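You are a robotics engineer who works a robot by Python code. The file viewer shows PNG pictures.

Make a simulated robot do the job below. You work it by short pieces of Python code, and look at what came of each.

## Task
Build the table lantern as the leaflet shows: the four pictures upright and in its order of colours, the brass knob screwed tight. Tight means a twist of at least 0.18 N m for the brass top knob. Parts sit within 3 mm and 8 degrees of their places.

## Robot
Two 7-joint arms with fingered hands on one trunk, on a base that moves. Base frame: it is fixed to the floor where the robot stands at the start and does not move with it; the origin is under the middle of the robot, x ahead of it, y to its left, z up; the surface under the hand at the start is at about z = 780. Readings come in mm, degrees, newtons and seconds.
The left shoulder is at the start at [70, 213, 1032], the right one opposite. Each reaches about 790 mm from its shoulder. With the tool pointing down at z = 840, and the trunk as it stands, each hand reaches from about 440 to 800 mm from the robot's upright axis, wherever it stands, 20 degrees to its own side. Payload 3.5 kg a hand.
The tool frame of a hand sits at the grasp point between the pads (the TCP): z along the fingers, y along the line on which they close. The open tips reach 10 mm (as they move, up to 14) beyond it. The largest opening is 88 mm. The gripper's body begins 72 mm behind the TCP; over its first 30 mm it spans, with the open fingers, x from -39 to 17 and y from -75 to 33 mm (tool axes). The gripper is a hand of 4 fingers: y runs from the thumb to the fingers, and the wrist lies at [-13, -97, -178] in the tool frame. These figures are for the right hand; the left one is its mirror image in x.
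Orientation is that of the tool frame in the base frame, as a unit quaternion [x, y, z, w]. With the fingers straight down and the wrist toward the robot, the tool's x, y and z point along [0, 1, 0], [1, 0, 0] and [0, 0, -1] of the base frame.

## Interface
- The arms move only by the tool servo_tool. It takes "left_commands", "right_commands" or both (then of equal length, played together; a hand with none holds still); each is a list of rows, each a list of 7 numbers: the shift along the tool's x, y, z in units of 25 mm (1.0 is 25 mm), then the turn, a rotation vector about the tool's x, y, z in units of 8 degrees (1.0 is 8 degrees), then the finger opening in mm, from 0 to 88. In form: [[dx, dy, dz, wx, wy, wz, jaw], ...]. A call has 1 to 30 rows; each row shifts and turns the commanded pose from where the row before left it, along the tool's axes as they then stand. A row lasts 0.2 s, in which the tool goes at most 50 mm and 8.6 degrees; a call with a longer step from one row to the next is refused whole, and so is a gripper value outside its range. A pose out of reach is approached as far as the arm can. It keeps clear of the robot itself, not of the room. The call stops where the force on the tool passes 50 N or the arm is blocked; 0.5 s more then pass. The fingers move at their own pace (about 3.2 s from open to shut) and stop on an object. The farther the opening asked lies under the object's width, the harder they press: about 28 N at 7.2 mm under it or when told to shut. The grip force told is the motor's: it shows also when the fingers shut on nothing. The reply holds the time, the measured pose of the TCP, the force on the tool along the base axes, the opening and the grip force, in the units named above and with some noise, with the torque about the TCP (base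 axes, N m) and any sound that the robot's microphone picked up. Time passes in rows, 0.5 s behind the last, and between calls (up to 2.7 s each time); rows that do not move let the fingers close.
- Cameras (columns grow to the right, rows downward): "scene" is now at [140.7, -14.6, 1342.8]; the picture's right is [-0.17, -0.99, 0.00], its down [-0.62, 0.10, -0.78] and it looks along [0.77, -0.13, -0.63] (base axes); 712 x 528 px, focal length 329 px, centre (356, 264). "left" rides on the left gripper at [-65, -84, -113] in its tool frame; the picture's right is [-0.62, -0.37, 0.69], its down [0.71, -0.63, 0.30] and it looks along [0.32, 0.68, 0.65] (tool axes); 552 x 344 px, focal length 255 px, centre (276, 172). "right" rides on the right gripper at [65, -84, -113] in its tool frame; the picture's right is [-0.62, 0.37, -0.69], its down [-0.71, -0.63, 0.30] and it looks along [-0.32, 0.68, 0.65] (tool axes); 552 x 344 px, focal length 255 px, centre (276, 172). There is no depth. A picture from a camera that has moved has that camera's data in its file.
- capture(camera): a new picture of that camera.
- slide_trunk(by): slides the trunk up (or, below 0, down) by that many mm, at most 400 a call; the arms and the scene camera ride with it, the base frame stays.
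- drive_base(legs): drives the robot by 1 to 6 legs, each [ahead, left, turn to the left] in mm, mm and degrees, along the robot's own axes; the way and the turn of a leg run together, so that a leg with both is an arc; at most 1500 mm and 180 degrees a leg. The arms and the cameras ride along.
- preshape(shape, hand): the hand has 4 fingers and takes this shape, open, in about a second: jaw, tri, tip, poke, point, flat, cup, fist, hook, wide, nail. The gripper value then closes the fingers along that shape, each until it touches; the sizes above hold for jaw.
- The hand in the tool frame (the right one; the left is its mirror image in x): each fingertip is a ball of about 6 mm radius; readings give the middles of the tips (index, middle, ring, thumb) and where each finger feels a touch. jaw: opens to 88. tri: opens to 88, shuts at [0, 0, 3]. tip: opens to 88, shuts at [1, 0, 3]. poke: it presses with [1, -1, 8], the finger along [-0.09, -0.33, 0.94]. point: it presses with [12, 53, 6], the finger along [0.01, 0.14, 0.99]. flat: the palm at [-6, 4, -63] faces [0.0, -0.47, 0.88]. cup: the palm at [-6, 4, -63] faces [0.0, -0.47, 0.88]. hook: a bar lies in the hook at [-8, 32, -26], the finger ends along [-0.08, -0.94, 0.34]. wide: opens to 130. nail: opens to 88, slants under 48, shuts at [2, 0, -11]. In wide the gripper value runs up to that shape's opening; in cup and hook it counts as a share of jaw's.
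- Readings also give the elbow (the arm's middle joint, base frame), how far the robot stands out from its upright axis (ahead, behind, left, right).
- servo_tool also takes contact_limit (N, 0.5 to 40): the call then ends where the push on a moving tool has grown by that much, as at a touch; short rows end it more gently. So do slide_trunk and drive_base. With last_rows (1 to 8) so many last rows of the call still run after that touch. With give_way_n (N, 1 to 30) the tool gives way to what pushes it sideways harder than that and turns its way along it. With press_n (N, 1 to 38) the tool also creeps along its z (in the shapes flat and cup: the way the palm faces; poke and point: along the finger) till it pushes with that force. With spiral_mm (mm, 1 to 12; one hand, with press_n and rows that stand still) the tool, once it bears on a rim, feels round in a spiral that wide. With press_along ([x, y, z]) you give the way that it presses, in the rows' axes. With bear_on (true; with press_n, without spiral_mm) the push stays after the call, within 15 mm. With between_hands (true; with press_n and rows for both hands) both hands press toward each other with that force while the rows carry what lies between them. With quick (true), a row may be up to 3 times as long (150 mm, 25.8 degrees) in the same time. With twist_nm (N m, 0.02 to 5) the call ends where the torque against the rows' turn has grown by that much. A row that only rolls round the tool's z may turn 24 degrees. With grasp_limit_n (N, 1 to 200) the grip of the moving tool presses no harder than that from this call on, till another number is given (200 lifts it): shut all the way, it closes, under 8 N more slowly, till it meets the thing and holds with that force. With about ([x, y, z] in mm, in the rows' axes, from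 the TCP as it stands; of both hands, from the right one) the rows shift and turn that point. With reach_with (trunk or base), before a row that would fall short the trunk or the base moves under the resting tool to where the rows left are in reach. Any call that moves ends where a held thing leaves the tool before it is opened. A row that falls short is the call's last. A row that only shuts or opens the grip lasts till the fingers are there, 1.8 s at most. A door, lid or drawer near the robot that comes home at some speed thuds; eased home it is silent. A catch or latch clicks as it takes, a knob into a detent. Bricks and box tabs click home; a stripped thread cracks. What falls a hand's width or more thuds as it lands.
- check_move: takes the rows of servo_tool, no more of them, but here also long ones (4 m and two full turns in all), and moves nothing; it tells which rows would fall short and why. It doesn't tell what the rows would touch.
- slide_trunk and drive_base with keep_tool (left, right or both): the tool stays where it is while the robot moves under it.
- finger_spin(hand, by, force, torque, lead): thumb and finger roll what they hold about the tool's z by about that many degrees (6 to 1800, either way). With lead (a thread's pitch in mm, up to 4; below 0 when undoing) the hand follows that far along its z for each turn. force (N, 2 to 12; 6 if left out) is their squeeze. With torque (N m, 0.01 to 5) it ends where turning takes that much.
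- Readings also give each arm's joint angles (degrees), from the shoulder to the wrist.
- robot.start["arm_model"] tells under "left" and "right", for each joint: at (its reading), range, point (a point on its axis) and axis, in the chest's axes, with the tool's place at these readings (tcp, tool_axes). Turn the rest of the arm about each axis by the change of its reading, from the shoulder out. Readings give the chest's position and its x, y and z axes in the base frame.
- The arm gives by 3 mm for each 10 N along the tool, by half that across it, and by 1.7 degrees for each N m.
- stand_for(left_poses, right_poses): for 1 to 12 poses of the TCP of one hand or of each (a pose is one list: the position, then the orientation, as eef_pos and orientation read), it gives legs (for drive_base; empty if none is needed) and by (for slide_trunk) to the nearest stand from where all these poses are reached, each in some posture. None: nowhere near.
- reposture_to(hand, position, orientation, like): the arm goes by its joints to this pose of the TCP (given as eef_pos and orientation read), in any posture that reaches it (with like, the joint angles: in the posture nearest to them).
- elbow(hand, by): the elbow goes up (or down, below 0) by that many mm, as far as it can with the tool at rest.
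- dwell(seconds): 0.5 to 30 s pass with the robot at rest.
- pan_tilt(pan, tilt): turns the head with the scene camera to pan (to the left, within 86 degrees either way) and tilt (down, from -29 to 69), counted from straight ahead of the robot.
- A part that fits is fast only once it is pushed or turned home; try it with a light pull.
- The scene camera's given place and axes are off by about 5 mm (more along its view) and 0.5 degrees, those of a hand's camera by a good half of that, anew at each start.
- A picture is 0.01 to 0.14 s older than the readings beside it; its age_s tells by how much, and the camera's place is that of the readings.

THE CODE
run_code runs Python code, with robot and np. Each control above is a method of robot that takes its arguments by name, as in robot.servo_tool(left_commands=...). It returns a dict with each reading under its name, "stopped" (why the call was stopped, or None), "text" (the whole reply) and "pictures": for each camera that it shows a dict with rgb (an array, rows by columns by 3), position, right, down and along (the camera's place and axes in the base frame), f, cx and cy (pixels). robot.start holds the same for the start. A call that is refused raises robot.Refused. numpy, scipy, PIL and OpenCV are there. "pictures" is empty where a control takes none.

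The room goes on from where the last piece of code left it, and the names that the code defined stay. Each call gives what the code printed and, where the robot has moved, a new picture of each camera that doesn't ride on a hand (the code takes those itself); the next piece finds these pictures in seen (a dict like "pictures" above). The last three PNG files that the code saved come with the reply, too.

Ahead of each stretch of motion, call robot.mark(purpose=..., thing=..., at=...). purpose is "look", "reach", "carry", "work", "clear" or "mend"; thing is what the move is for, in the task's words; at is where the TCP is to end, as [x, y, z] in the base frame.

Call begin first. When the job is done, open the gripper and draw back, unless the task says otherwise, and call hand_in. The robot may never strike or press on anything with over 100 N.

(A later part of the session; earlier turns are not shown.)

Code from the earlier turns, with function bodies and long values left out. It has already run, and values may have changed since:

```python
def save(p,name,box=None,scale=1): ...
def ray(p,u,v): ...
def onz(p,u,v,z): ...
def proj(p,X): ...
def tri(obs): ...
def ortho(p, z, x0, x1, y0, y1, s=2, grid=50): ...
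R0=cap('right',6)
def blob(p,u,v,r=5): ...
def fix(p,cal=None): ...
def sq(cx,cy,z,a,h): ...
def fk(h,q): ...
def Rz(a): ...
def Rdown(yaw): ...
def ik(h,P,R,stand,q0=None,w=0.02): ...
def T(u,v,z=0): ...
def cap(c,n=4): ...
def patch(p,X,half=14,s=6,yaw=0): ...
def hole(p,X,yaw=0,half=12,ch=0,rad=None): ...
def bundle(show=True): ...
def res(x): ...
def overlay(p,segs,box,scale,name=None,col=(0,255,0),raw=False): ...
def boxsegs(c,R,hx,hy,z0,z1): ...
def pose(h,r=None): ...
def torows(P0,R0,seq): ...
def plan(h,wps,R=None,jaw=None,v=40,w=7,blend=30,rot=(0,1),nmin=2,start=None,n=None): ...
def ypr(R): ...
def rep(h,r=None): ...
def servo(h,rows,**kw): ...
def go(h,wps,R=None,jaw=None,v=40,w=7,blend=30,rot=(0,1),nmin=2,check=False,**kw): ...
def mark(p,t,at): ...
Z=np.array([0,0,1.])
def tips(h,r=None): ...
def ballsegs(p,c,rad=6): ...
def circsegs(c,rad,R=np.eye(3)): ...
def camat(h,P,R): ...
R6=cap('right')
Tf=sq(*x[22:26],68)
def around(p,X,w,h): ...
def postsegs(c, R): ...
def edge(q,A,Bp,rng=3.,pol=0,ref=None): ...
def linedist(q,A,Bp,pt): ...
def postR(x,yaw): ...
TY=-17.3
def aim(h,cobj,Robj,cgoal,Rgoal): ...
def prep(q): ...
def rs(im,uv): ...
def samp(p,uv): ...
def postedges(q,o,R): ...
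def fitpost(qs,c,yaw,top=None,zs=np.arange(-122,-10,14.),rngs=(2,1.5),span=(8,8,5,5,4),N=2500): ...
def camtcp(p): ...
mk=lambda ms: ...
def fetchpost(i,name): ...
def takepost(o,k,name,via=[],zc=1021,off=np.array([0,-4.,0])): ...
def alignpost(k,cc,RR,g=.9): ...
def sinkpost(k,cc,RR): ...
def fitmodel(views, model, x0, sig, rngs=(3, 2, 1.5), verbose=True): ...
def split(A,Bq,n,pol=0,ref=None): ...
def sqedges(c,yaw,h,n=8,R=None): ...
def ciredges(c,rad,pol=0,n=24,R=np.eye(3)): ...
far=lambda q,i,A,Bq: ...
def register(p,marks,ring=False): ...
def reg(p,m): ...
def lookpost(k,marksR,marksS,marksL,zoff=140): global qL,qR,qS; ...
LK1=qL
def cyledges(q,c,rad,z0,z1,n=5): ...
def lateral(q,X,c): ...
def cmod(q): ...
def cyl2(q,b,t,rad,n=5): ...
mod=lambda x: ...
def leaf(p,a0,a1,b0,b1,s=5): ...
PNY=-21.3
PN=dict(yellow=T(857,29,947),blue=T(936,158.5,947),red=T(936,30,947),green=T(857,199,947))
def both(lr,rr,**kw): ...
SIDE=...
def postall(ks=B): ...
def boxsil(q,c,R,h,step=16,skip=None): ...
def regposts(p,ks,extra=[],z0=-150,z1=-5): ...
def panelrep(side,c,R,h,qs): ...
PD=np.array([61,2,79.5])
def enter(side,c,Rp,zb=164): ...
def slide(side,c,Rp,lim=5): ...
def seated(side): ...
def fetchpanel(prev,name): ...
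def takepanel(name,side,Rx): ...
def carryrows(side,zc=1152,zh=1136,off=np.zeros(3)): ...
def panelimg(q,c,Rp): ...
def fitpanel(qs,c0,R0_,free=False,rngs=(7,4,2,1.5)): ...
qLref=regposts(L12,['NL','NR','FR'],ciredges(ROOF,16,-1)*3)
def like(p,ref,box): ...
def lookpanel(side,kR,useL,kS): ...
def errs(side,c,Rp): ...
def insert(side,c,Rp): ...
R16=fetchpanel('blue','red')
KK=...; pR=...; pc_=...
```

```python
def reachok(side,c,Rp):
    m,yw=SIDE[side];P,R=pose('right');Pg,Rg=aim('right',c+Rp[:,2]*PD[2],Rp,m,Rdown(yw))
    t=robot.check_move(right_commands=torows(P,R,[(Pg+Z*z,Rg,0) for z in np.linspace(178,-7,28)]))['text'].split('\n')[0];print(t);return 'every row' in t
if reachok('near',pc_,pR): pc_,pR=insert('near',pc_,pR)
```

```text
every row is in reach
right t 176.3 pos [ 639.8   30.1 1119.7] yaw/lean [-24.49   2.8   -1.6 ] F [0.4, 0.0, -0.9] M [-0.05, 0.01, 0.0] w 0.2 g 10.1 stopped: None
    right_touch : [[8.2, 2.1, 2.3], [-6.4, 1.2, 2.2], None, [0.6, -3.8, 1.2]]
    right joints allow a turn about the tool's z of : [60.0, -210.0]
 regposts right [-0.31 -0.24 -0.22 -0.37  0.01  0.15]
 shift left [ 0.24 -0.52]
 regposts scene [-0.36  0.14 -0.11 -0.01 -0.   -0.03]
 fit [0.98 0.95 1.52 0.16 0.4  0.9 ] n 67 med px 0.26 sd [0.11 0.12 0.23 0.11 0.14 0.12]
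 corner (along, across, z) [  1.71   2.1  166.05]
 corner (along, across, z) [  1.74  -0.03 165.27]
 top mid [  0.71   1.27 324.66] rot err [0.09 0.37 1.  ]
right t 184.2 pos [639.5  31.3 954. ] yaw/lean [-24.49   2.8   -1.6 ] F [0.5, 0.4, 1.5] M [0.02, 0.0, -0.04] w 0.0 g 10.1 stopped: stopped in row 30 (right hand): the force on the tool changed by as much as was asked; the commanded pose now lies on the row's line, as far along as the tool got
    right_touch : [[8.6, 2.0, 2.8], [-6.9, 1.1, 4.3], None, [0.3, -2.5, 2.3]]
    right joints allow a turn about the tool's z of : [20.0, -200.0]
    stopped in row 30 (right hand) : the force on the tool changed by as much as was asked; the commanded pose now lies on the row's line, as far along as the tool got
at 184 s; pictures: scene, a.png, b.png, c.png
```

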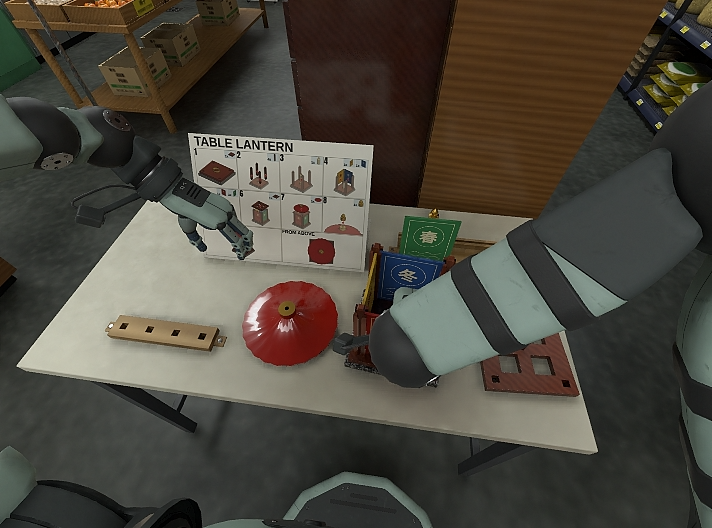

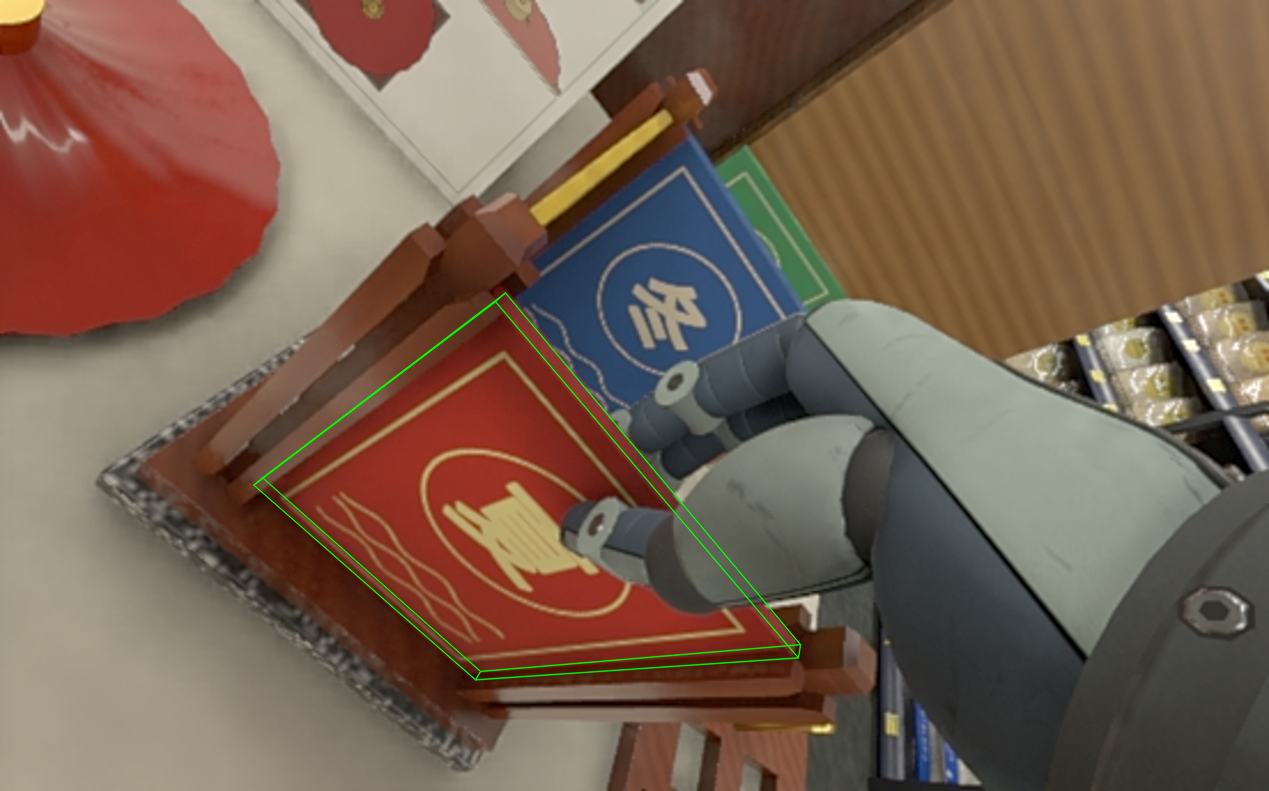

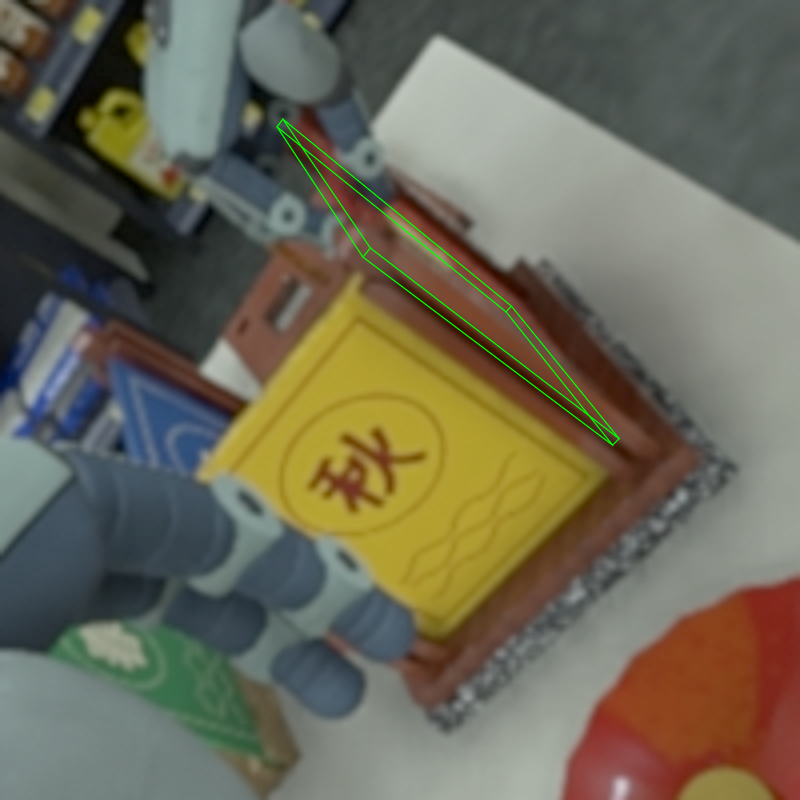

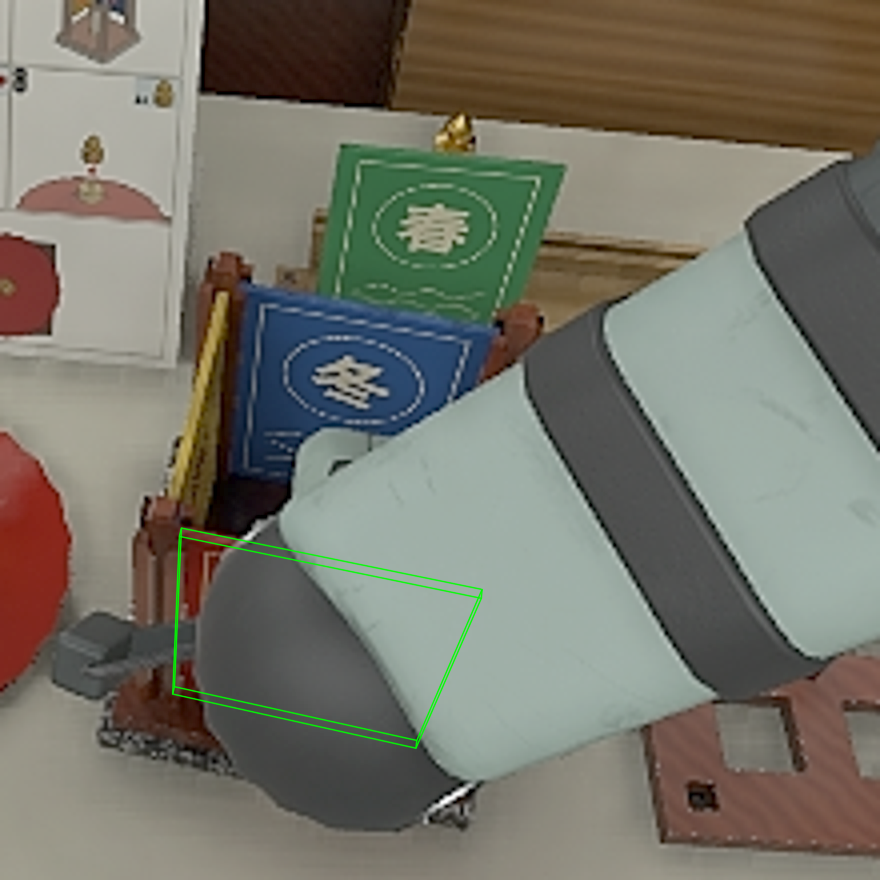

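```python
R17=fetchpanel('red','green')
if R17 is not None:
    c_,R_,h_=fitpanel([prep(fix(R17))],PN['green']+T(-1,0,-79.5),Rdown(PNY));e=c_-R_[:,2]*79.5-PN['green'];print(e)
    if np.linalg.norm(e)<4.5 and takepanel('green','right',R17):
        KK=[(['NR','FR'],),True,(['NL','NR','FR'],)]
        pc_,pR=lookpanel('right',*KK)
```

```text
right t 185.7 pos [639.2  31.2 953.6] yaw/lean [-24.49   2.8   -1.6 ] F [-0.6, 0.0, 1.3] M [0.02, 0.04, 0.02] w 25.7 g 0.1 stopped: None
    left_mean force : [0.0, 0.16, 0.28]
    right_mean force : [0.16, -0.19, 0.49]
    right joints allow a turn about the tool's z of : [20.0, -200.0]
every row is in reach
right t 188.8 pos [ 870.1 -121.2  971.6] yaw/lean [-21.44  -0.28  -0.19] F [0.2, -0.2, 0.4] M [-0.01, 0.01, 0.0] w 25.8 g 0.1 stopped: None
    right joints allow a turn about the tool's z of : [40.0, -70.0]
[-0.04  0.31 -1.26]
 fit [ 1.81 -1.29 -1.59 -1.26 -0.16  0.36] n 29 med px 0.12 sd [0.31 0.18 0.8  0.12 0.12 0.22]
[-0.66 -0.09 -1.61]
right t 192.2 pos [ 871.1 -121.3  926.8] yaw/lean [-21.03   0.28   0.19] F [0.4, -0.2, -0.5] M [0.01, -0.03, 0.01] w 0.0 g 10.1 stopped: None
    left_mean force : [0.27, -0.03, 0.03]
    right_mean force : [0.32, -0.02, -0.1]
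    right_touch : [[6.5, 2.1, 4.2], [-8.1, 2.4, 2.3], None, [0.8, -2.5, 2.7]]
    right joints allow a turn about the tool's z of : [40.0, -70.0]
23 every row is in reach
right t 197.2 pos [ 667.7  -58.5 1141.6] yaw/lean [63.18  0.25  0.06] F [-0.1, -0.1, 0.2] M [-0.01, 0.01, -0.02] w 0.0 g 10.2 stopped: None
    right_touch : [[7.0, 2.3, 3.1], [-7.6, 3.1, 2.0], None, [0.1, -2.9, 2.8]]
    right joints allow a turn about the tool's z of : [150.0, -150.0]
 regposts right [-0.4   0.08 -0.51 -0.05  0.01  0.06]
 shift left [ 0.53 -0.34]
 regposts scene [ 0.36  0.09 -0.07  0.01  0.02  0.08]
 fit [-1.99 -1.98 -2.07  1.61 -0.48 -0.21] n 76 med px 0.17 sd [0.09 0.07 0.19 0.07 0.12 0.09]
 corner (along, across, z) [  1.07  -4.07 185.04]
 corner (along, across, z) [  1.08  -3.89 186.48]
 top mid [  2.95   0.03 344.7 ] rot err [ 1.45 -0.68 -0.07]
at 197 s; pictures: scene, a.png, b.png, c.png
```

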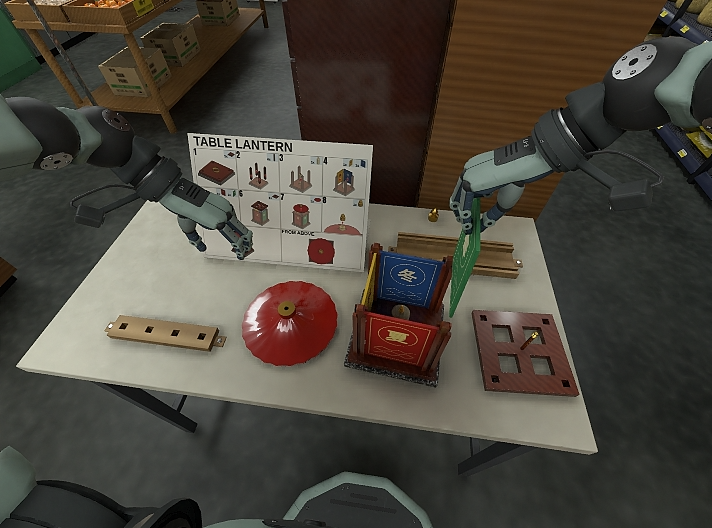

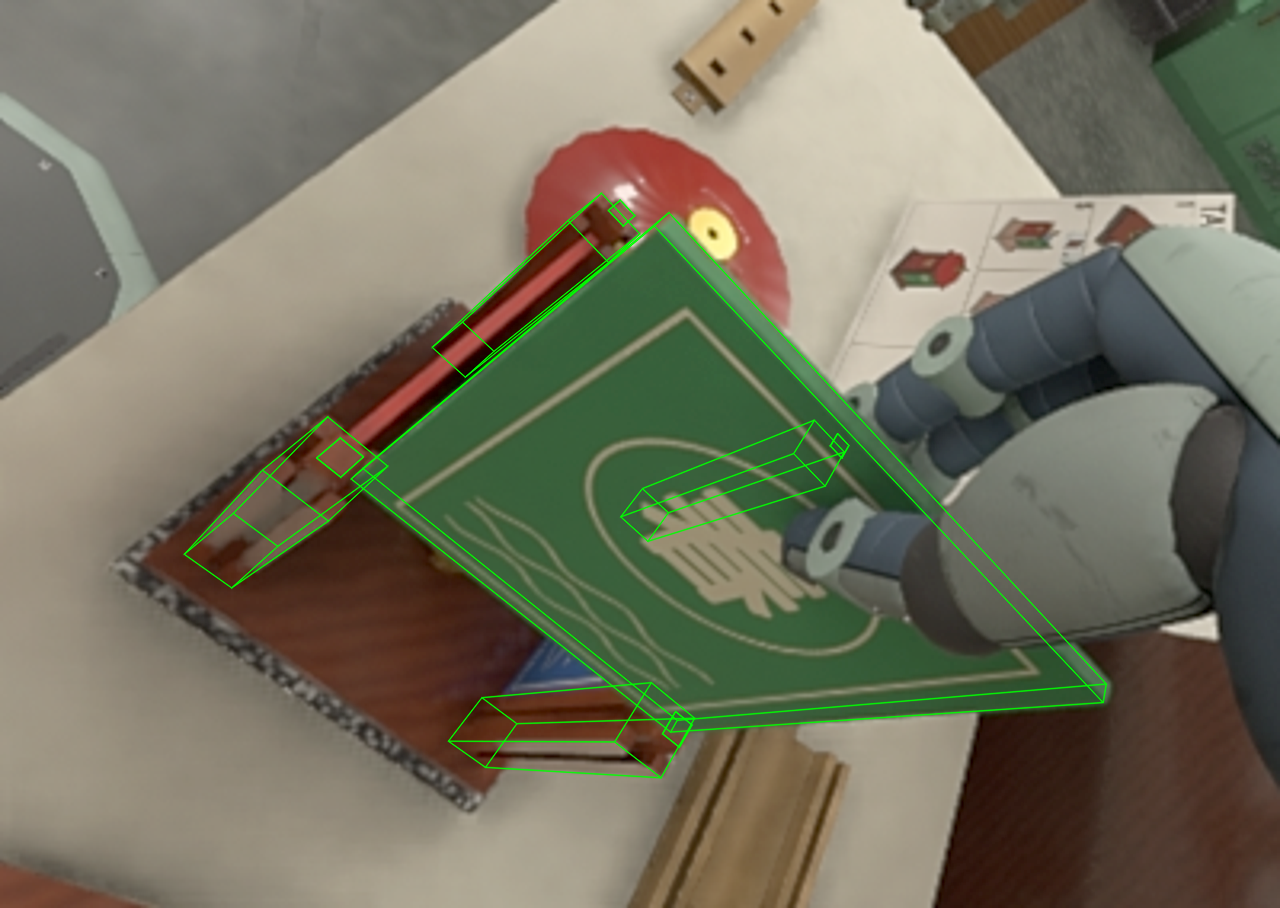

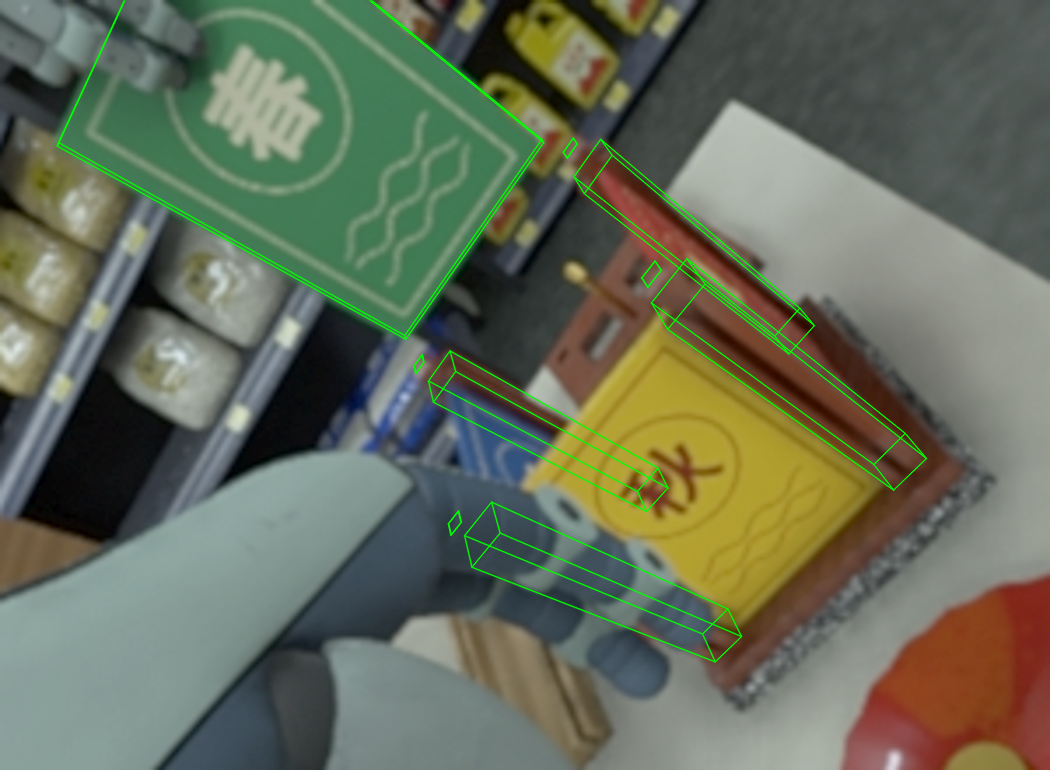

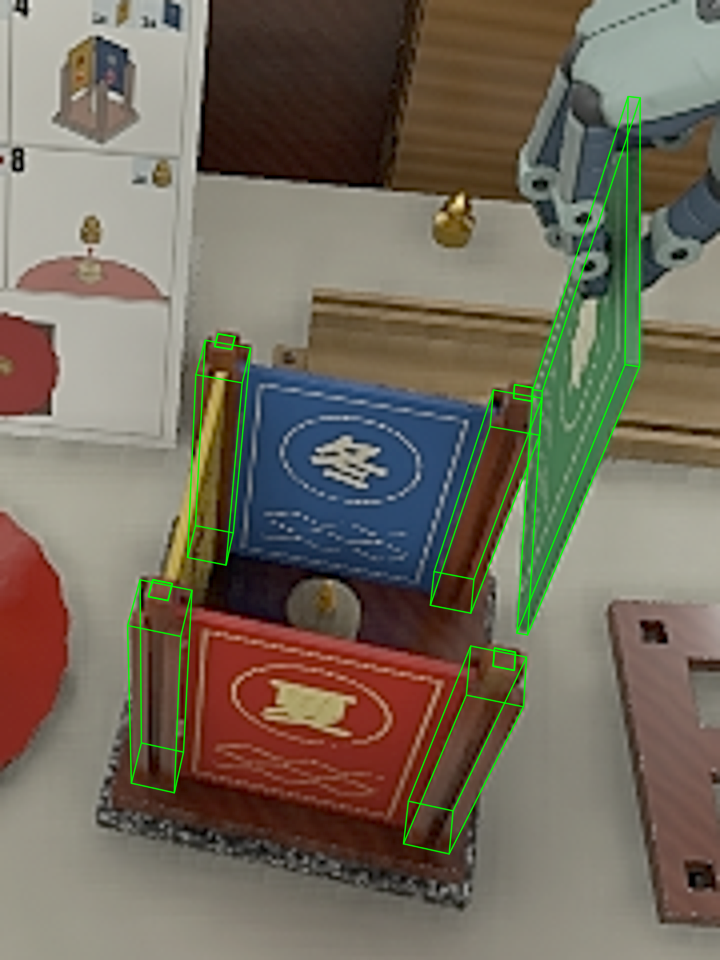

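```python
S18=cap('scene')
if reachok('right',pc_,pR): pc_,pR=insert('right',pc_,pR)
```

```text
every row is in reach
right t 198.9 pos [ 669.1  -60.4 1118.9] yaw/lean [63.17  0.01  1.53] F [-0.4, -1.0, -0.2] M [0.03, -0.05, 0.0] w 0.0 g 10.6 stopped: None
    right_touch : [[6.9, 2.1, 2.3], [-8.4, 1.6, 2.6], None, [0.6, -4.0, 3.4]]
    right joints allow a turn about the tool's z of : [160.0, -160.0]
 regposts right [ 0.19 -0.21  0.34 -0.03  0.03  0.39]
 shift left [ 0.38 -0.18]
 regposts scene [ 0.25 -0.03  0.02  0.01  0.03  0.14]
 fit [ 0.64  1.45 -0.4  -0.07  0.27 -1.31] n 78 med px 0.21 sd [0.11 0.1  0.18 0.1  0.12 0.13]
 corner (along, across, z) [  1.57  -1.88 163.09]
 corner (along, across, z) [  1.61   1.09 162.08]
 top mid [  0.28   0.09 321.58] rot err [ 0.17  0.47 -1.39]
right t 206.8 pos [668.5 -61.4 953.9] yaw/lean [63.17 -0.02  1.42] F [0.7, -0.7, 1.0] M [0.0, -0.01, -0.03] w 0.0 g 9.6 stopped: stopped in row 29 (right hand): the force on the tool changed by as much as was asked; the commanded pose now lies on the row's line, as far along as the tool got
    right_touch : [[7.7, 1.4, 2.6], [-7.8, 2.6, 2.8], None, [-0.2, -3.2, 3.2]]
    right joints allow a turn about the tool's z of : [200.0, -120.0]
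    stopped in row 29 (right hand) : the force on the tool changed by as much as was asked; the commanded pose now lies on the row's line, as far along as the tool got
at 207 s; pictures: scene, a.png, b.png, c.png
```

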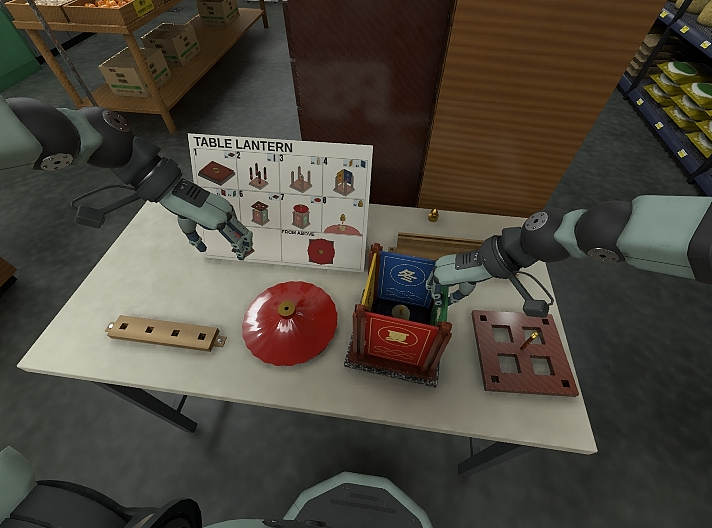

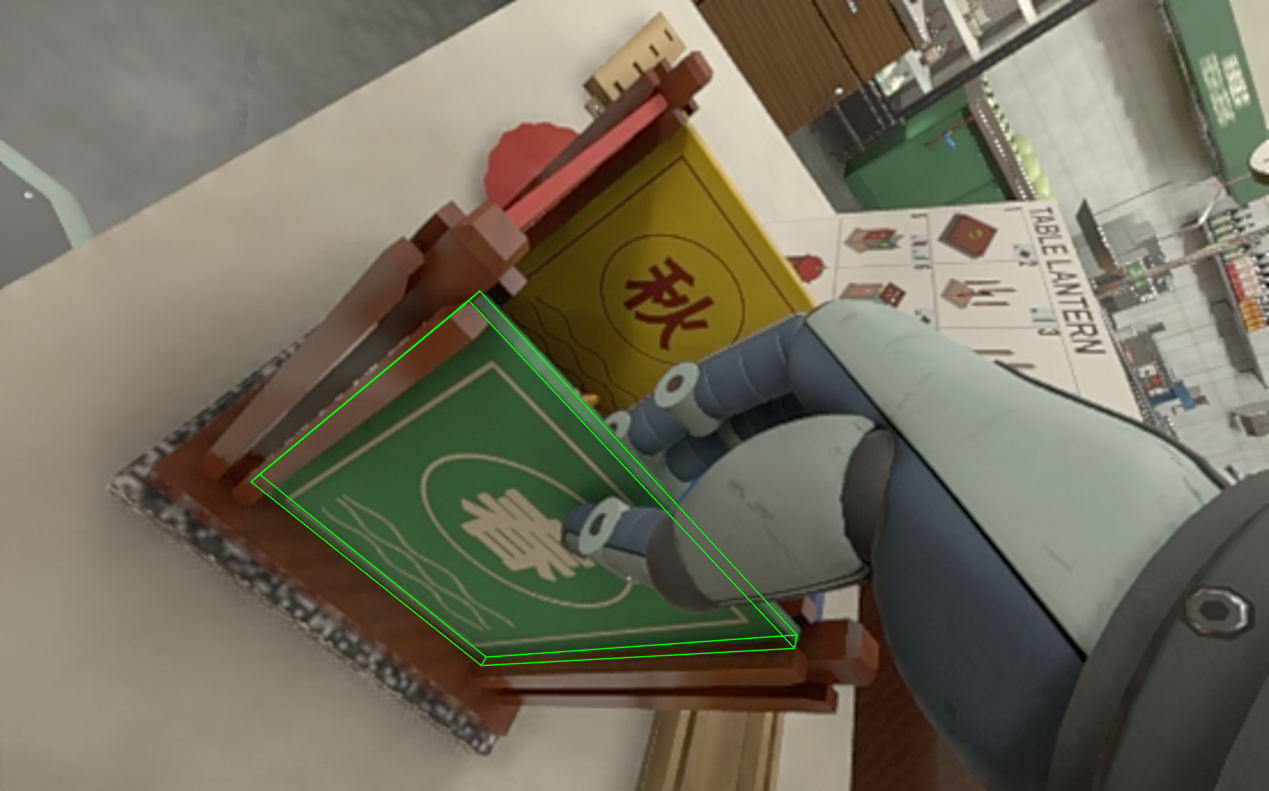

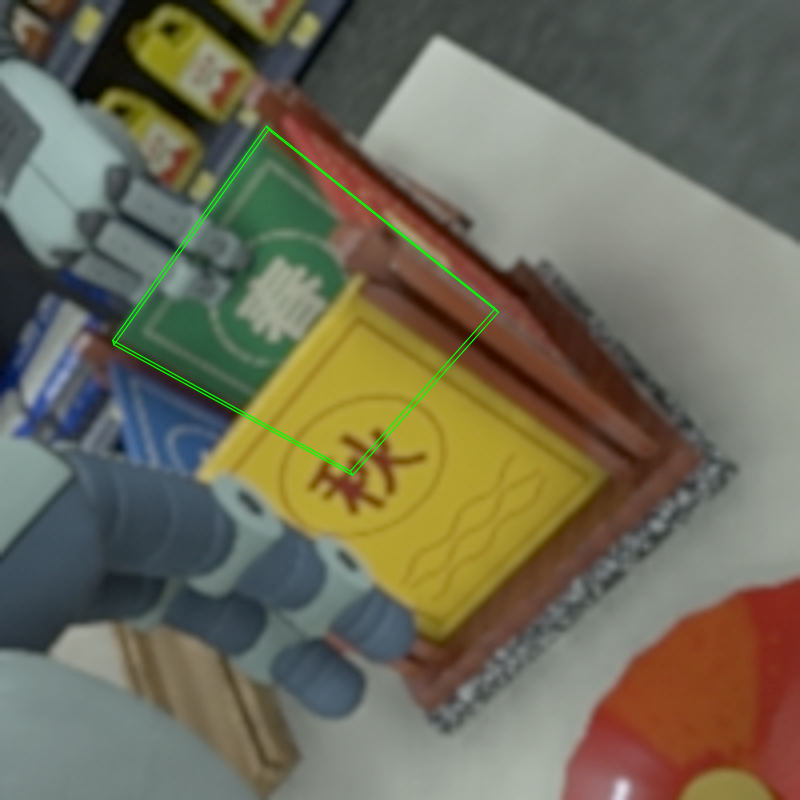

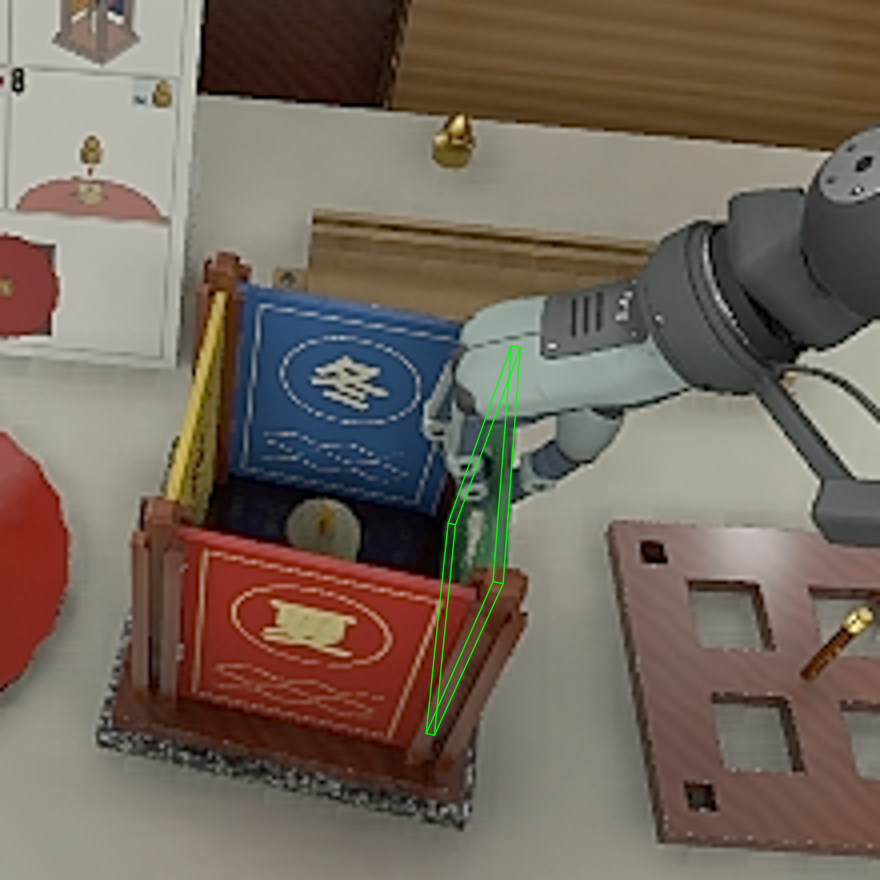

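```python
TC=(Tf['FL']+Tf['NR'])/2;print(TC)
q6=reg(R6,['tFL','tFR','tNL']);q0=reg(R0,['tFL','tFR','tNL','tNR'])
sg=circsegs(TC,4)+circsegs(TC+Z*70,4)+circsegs(TC+Z*58,4)
for a in (1,-1):
    for b in (1,-1): sg+=boxsegs(TC+Rz(TY)@[a*32,b*32,0],Rz(TY),19,19,0,0)
sg+=boxsegs(TC,Rz(TY),86,86,-12,0)
overlay(q6,sg,(0,70,210,300),5,'a.png',raw=True)
save(np.hstack([overlay(q,sg,around(q,TC+Z*35,56,56),9,raw=True) for q in (q0,LK1,qLref)]),'b.png')
```

```text
[ 602.76 -242.86  795.43]
 reg right [ 0.25  0.55 -0.34 -0.01 -0.01 -0.02] res [-0.04  0.01  0.03  0.06  0.01 -0.05]
 reg right [ 0.08 -0.68 -0.49  0.02  0.02  0.02] res [-0.07 -0.17  0.16  0.14  0.02  0.01 -0.07 -0.03]
at 207 s; pictures: a.png, b.png
```

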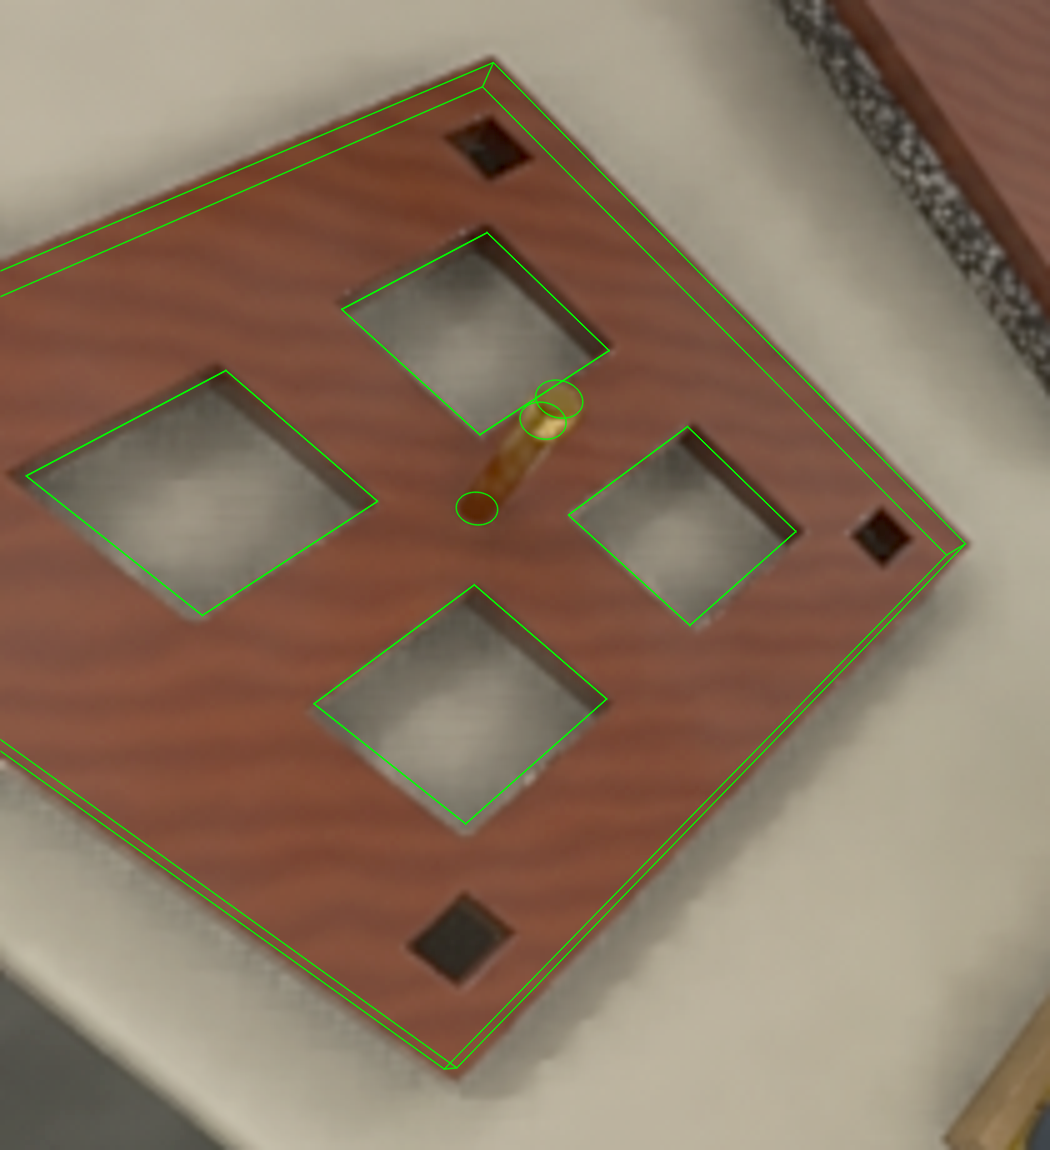

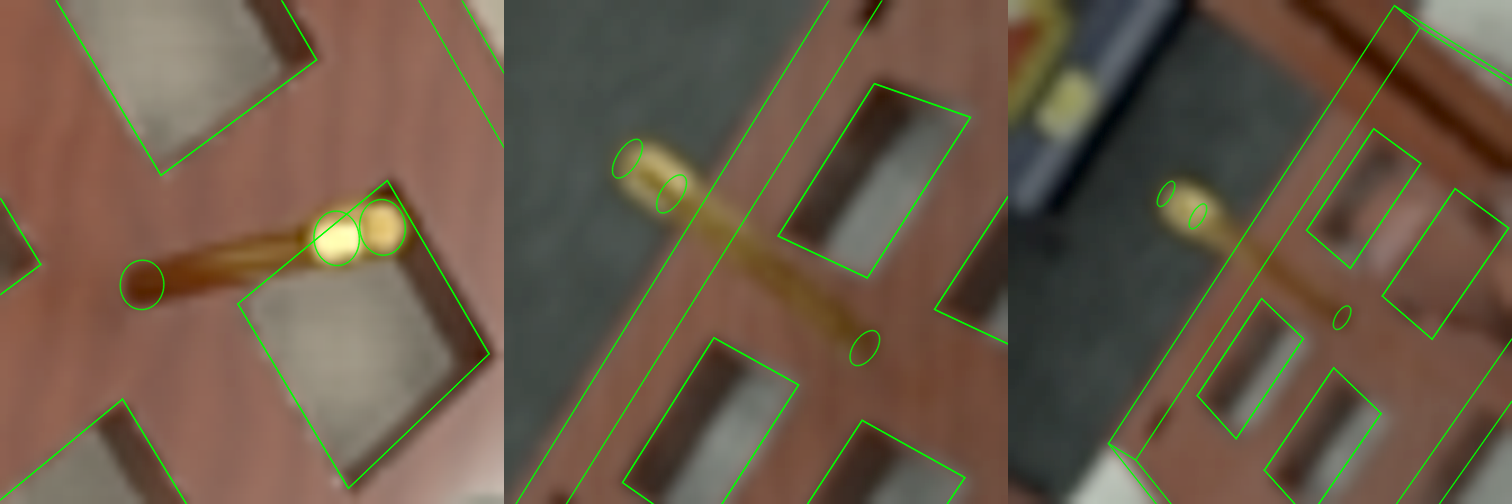

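```python
P,R=pose('right');mark('clear','green picture',P+Z*70)
servo('right',[[0,0,0,0,0,0,28]])
P,R=pose('right');RF=Rdown(45);c=TC*[1,1,0]
W=[np.r_[P[:2],1030],c+[15,40,1020],c+Z*940,c+Z*888]
t=robot.check_move(right_commands=plan('right',W+[c+Z*837],RF,28,rot=(.15,.8)))['text'].split('\n')[0];print(t)
if 'every row' in t:
    mark('reach','top frame',c+Z*837)
    go('right',W,RF,28,rot=(.15,.9),blend=25)
    R19,S19,L19=cap('right'),cap('scene'),cap('left');P,R=pose('right');print(camtcp(R19)-P)
    def framesegs(c,Rf):
        sg=circsegs(c,4,Rf)+circsegs(c+Rf[:,2]*70,4.5,Rf)+boxsegs(c,Rf,87,87,-12,0)
        for a in (1,-1):
            for b in (1,-1): sg+=boxsegs(c+Rf@[a*33,b*33,0],Rf,20,20,0,0)+boxsegs(c+Rf@[a*68,b*68,0],Rf,6.75,6.75,0,0)
        return sg
    overlay(R19,framesegs(TC,Rz(TY)),(0,0,552,344),2.5,'a.png')
    overlay(S19,postall(),(330,220,480,400),6,'b.png')
```

```text
right t 208.3 pos [669.1 -61.5 953.1] yaw/lean [63.17 -0.02  1.42] F [0.3, -0.3, 0.3] M [0.01, -0.02, 0.03] w 24.6 g 0.1 stopped: None
    left_mean force : [0.07, 0.27, 0.05]
    right_mean force : [0.07, 0.22, 0.65]
    right joints allow a turn about the tool's z of : [200.0, -120.0]
every row is in reach
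right t 211.5 pos [ 601.8 -240.4  886.5] yaw/lean [44.72 -0.08  0.41] F [0.0, 0.1, 0.6] M [-0.02, 0.0, -0.02] w 25.0 g 0.1 stopped: None
    right joints allow a turn about the tool's z of : [310.0, -150.0]
[-0.23  0.21 -0.05]
at 212 s; pictures: scene, a.png, b.png
```

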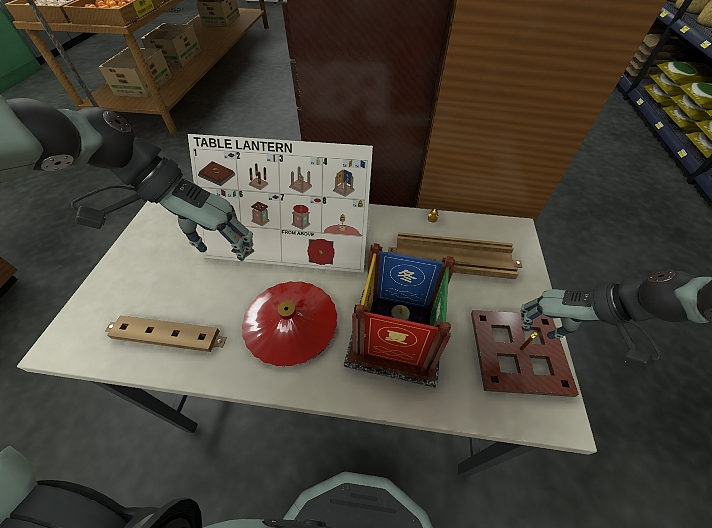

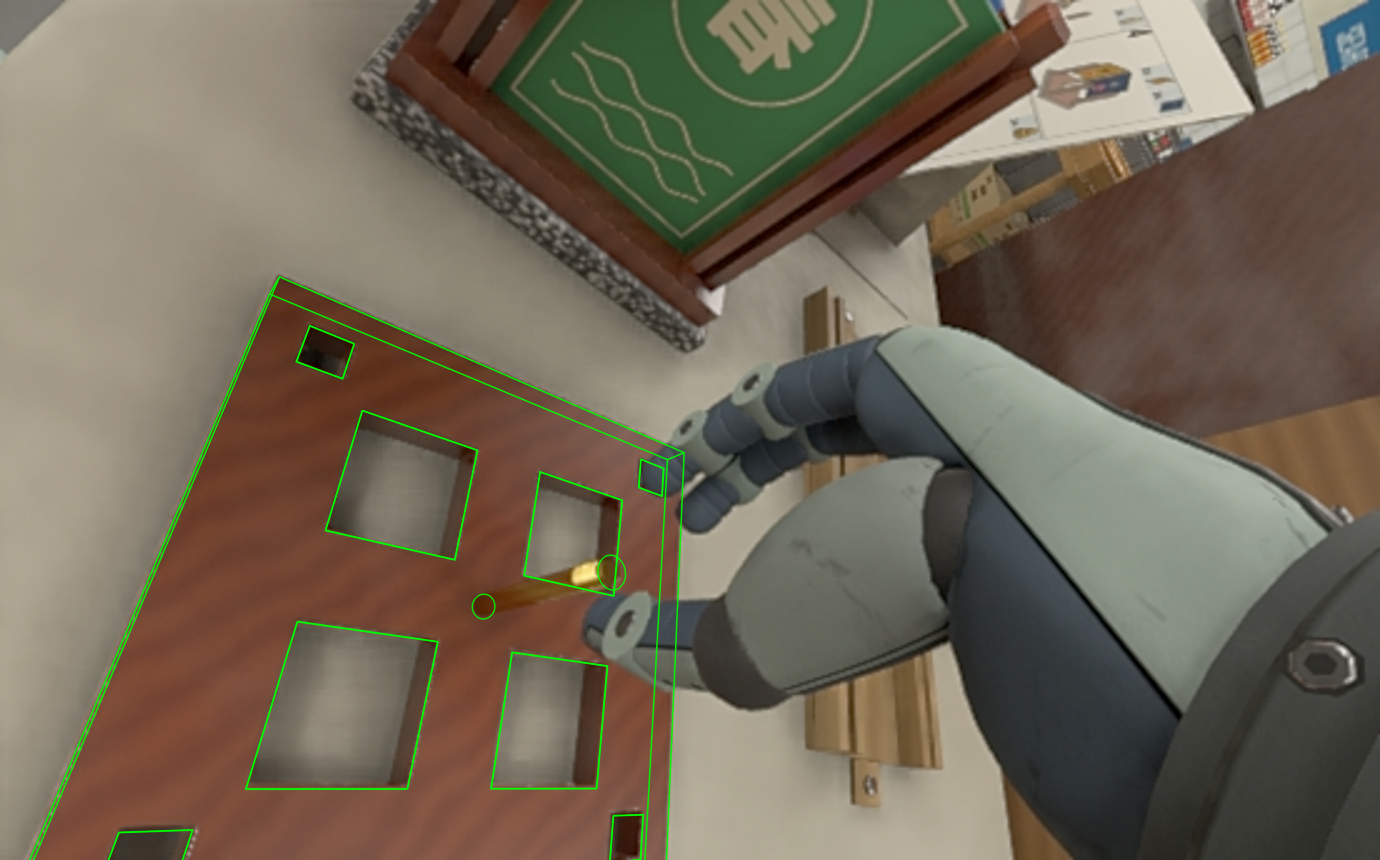

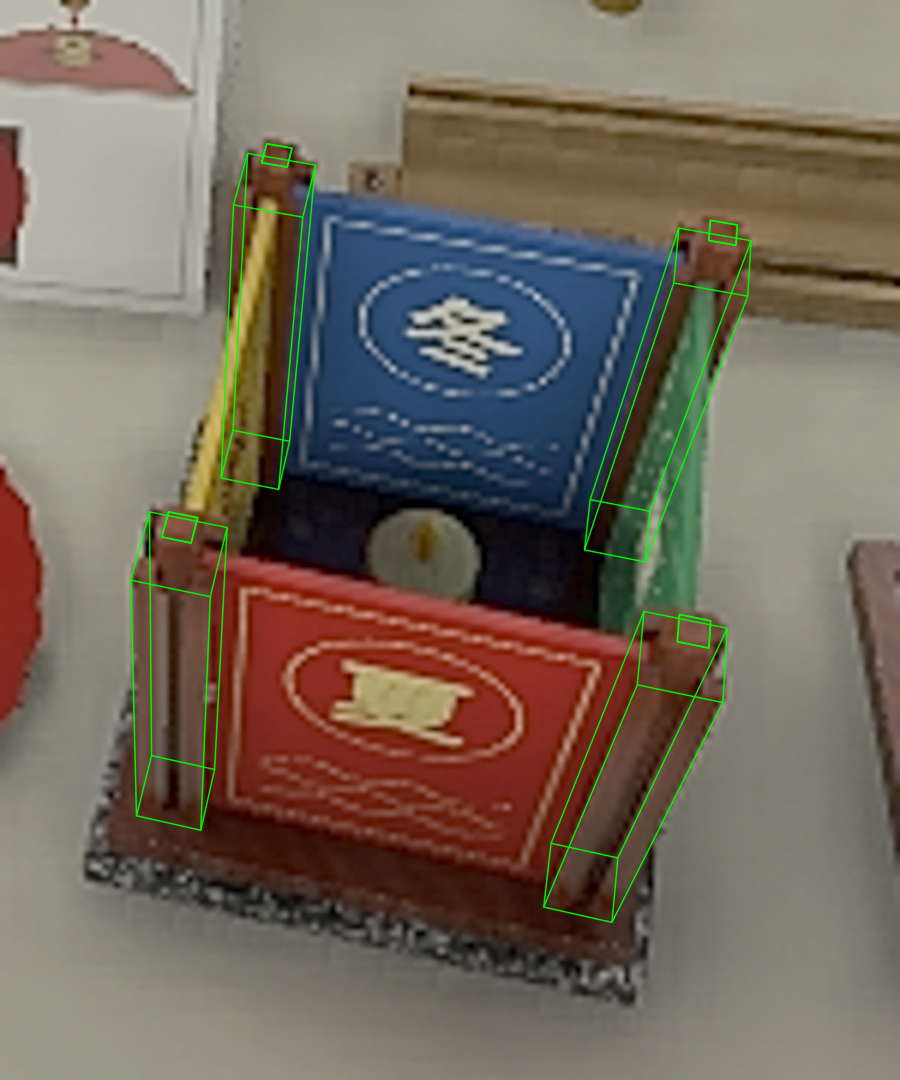

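```python
G=TC*[1,1,0]-RF@[0,1,0]+Z*840
r=servo('right',plan('right',[G+Z*36,G],RF,22,v=15,blend=6)+[[0]*7]*2,grasp_limit_n=12);print(G,r['right_fingertips'])
R20=cap('right');overlay(R20,framesegs(TC,Rz(TY)),(0,0,552,344),2.5,'a.png');overlay(R20,[],(200,150,340,270),8,'b.png');
```

```text
right t 214.9 pos [ 603.  -244.4  841.7] yaw/lean [45.23  0.17 -0.19] F [-0.8, 0.7, 0.2] M [-0.03, 0.0, 0.01] w 0.7 g 10.9 stopped: None
    left_mean force : [0.16, -0.03, -0.16]
    right_mean force : [-0.24, -0.48, 0.02]
    right_touch : [[4.3, 9.6, -9.1], None, None, None]
    right joints allow a turn about the tool's z of : [310.0, -150.0]
[ 602.06 -243.56  840.  ] [[7.4, 3.6, 3.1], [-8.7, 2.0, 0.8], [-20.6, -6.2, -52.7], [1.1, 0.5, 0.3]]
at 215 s; pictures: scene, a.png, b.png
```

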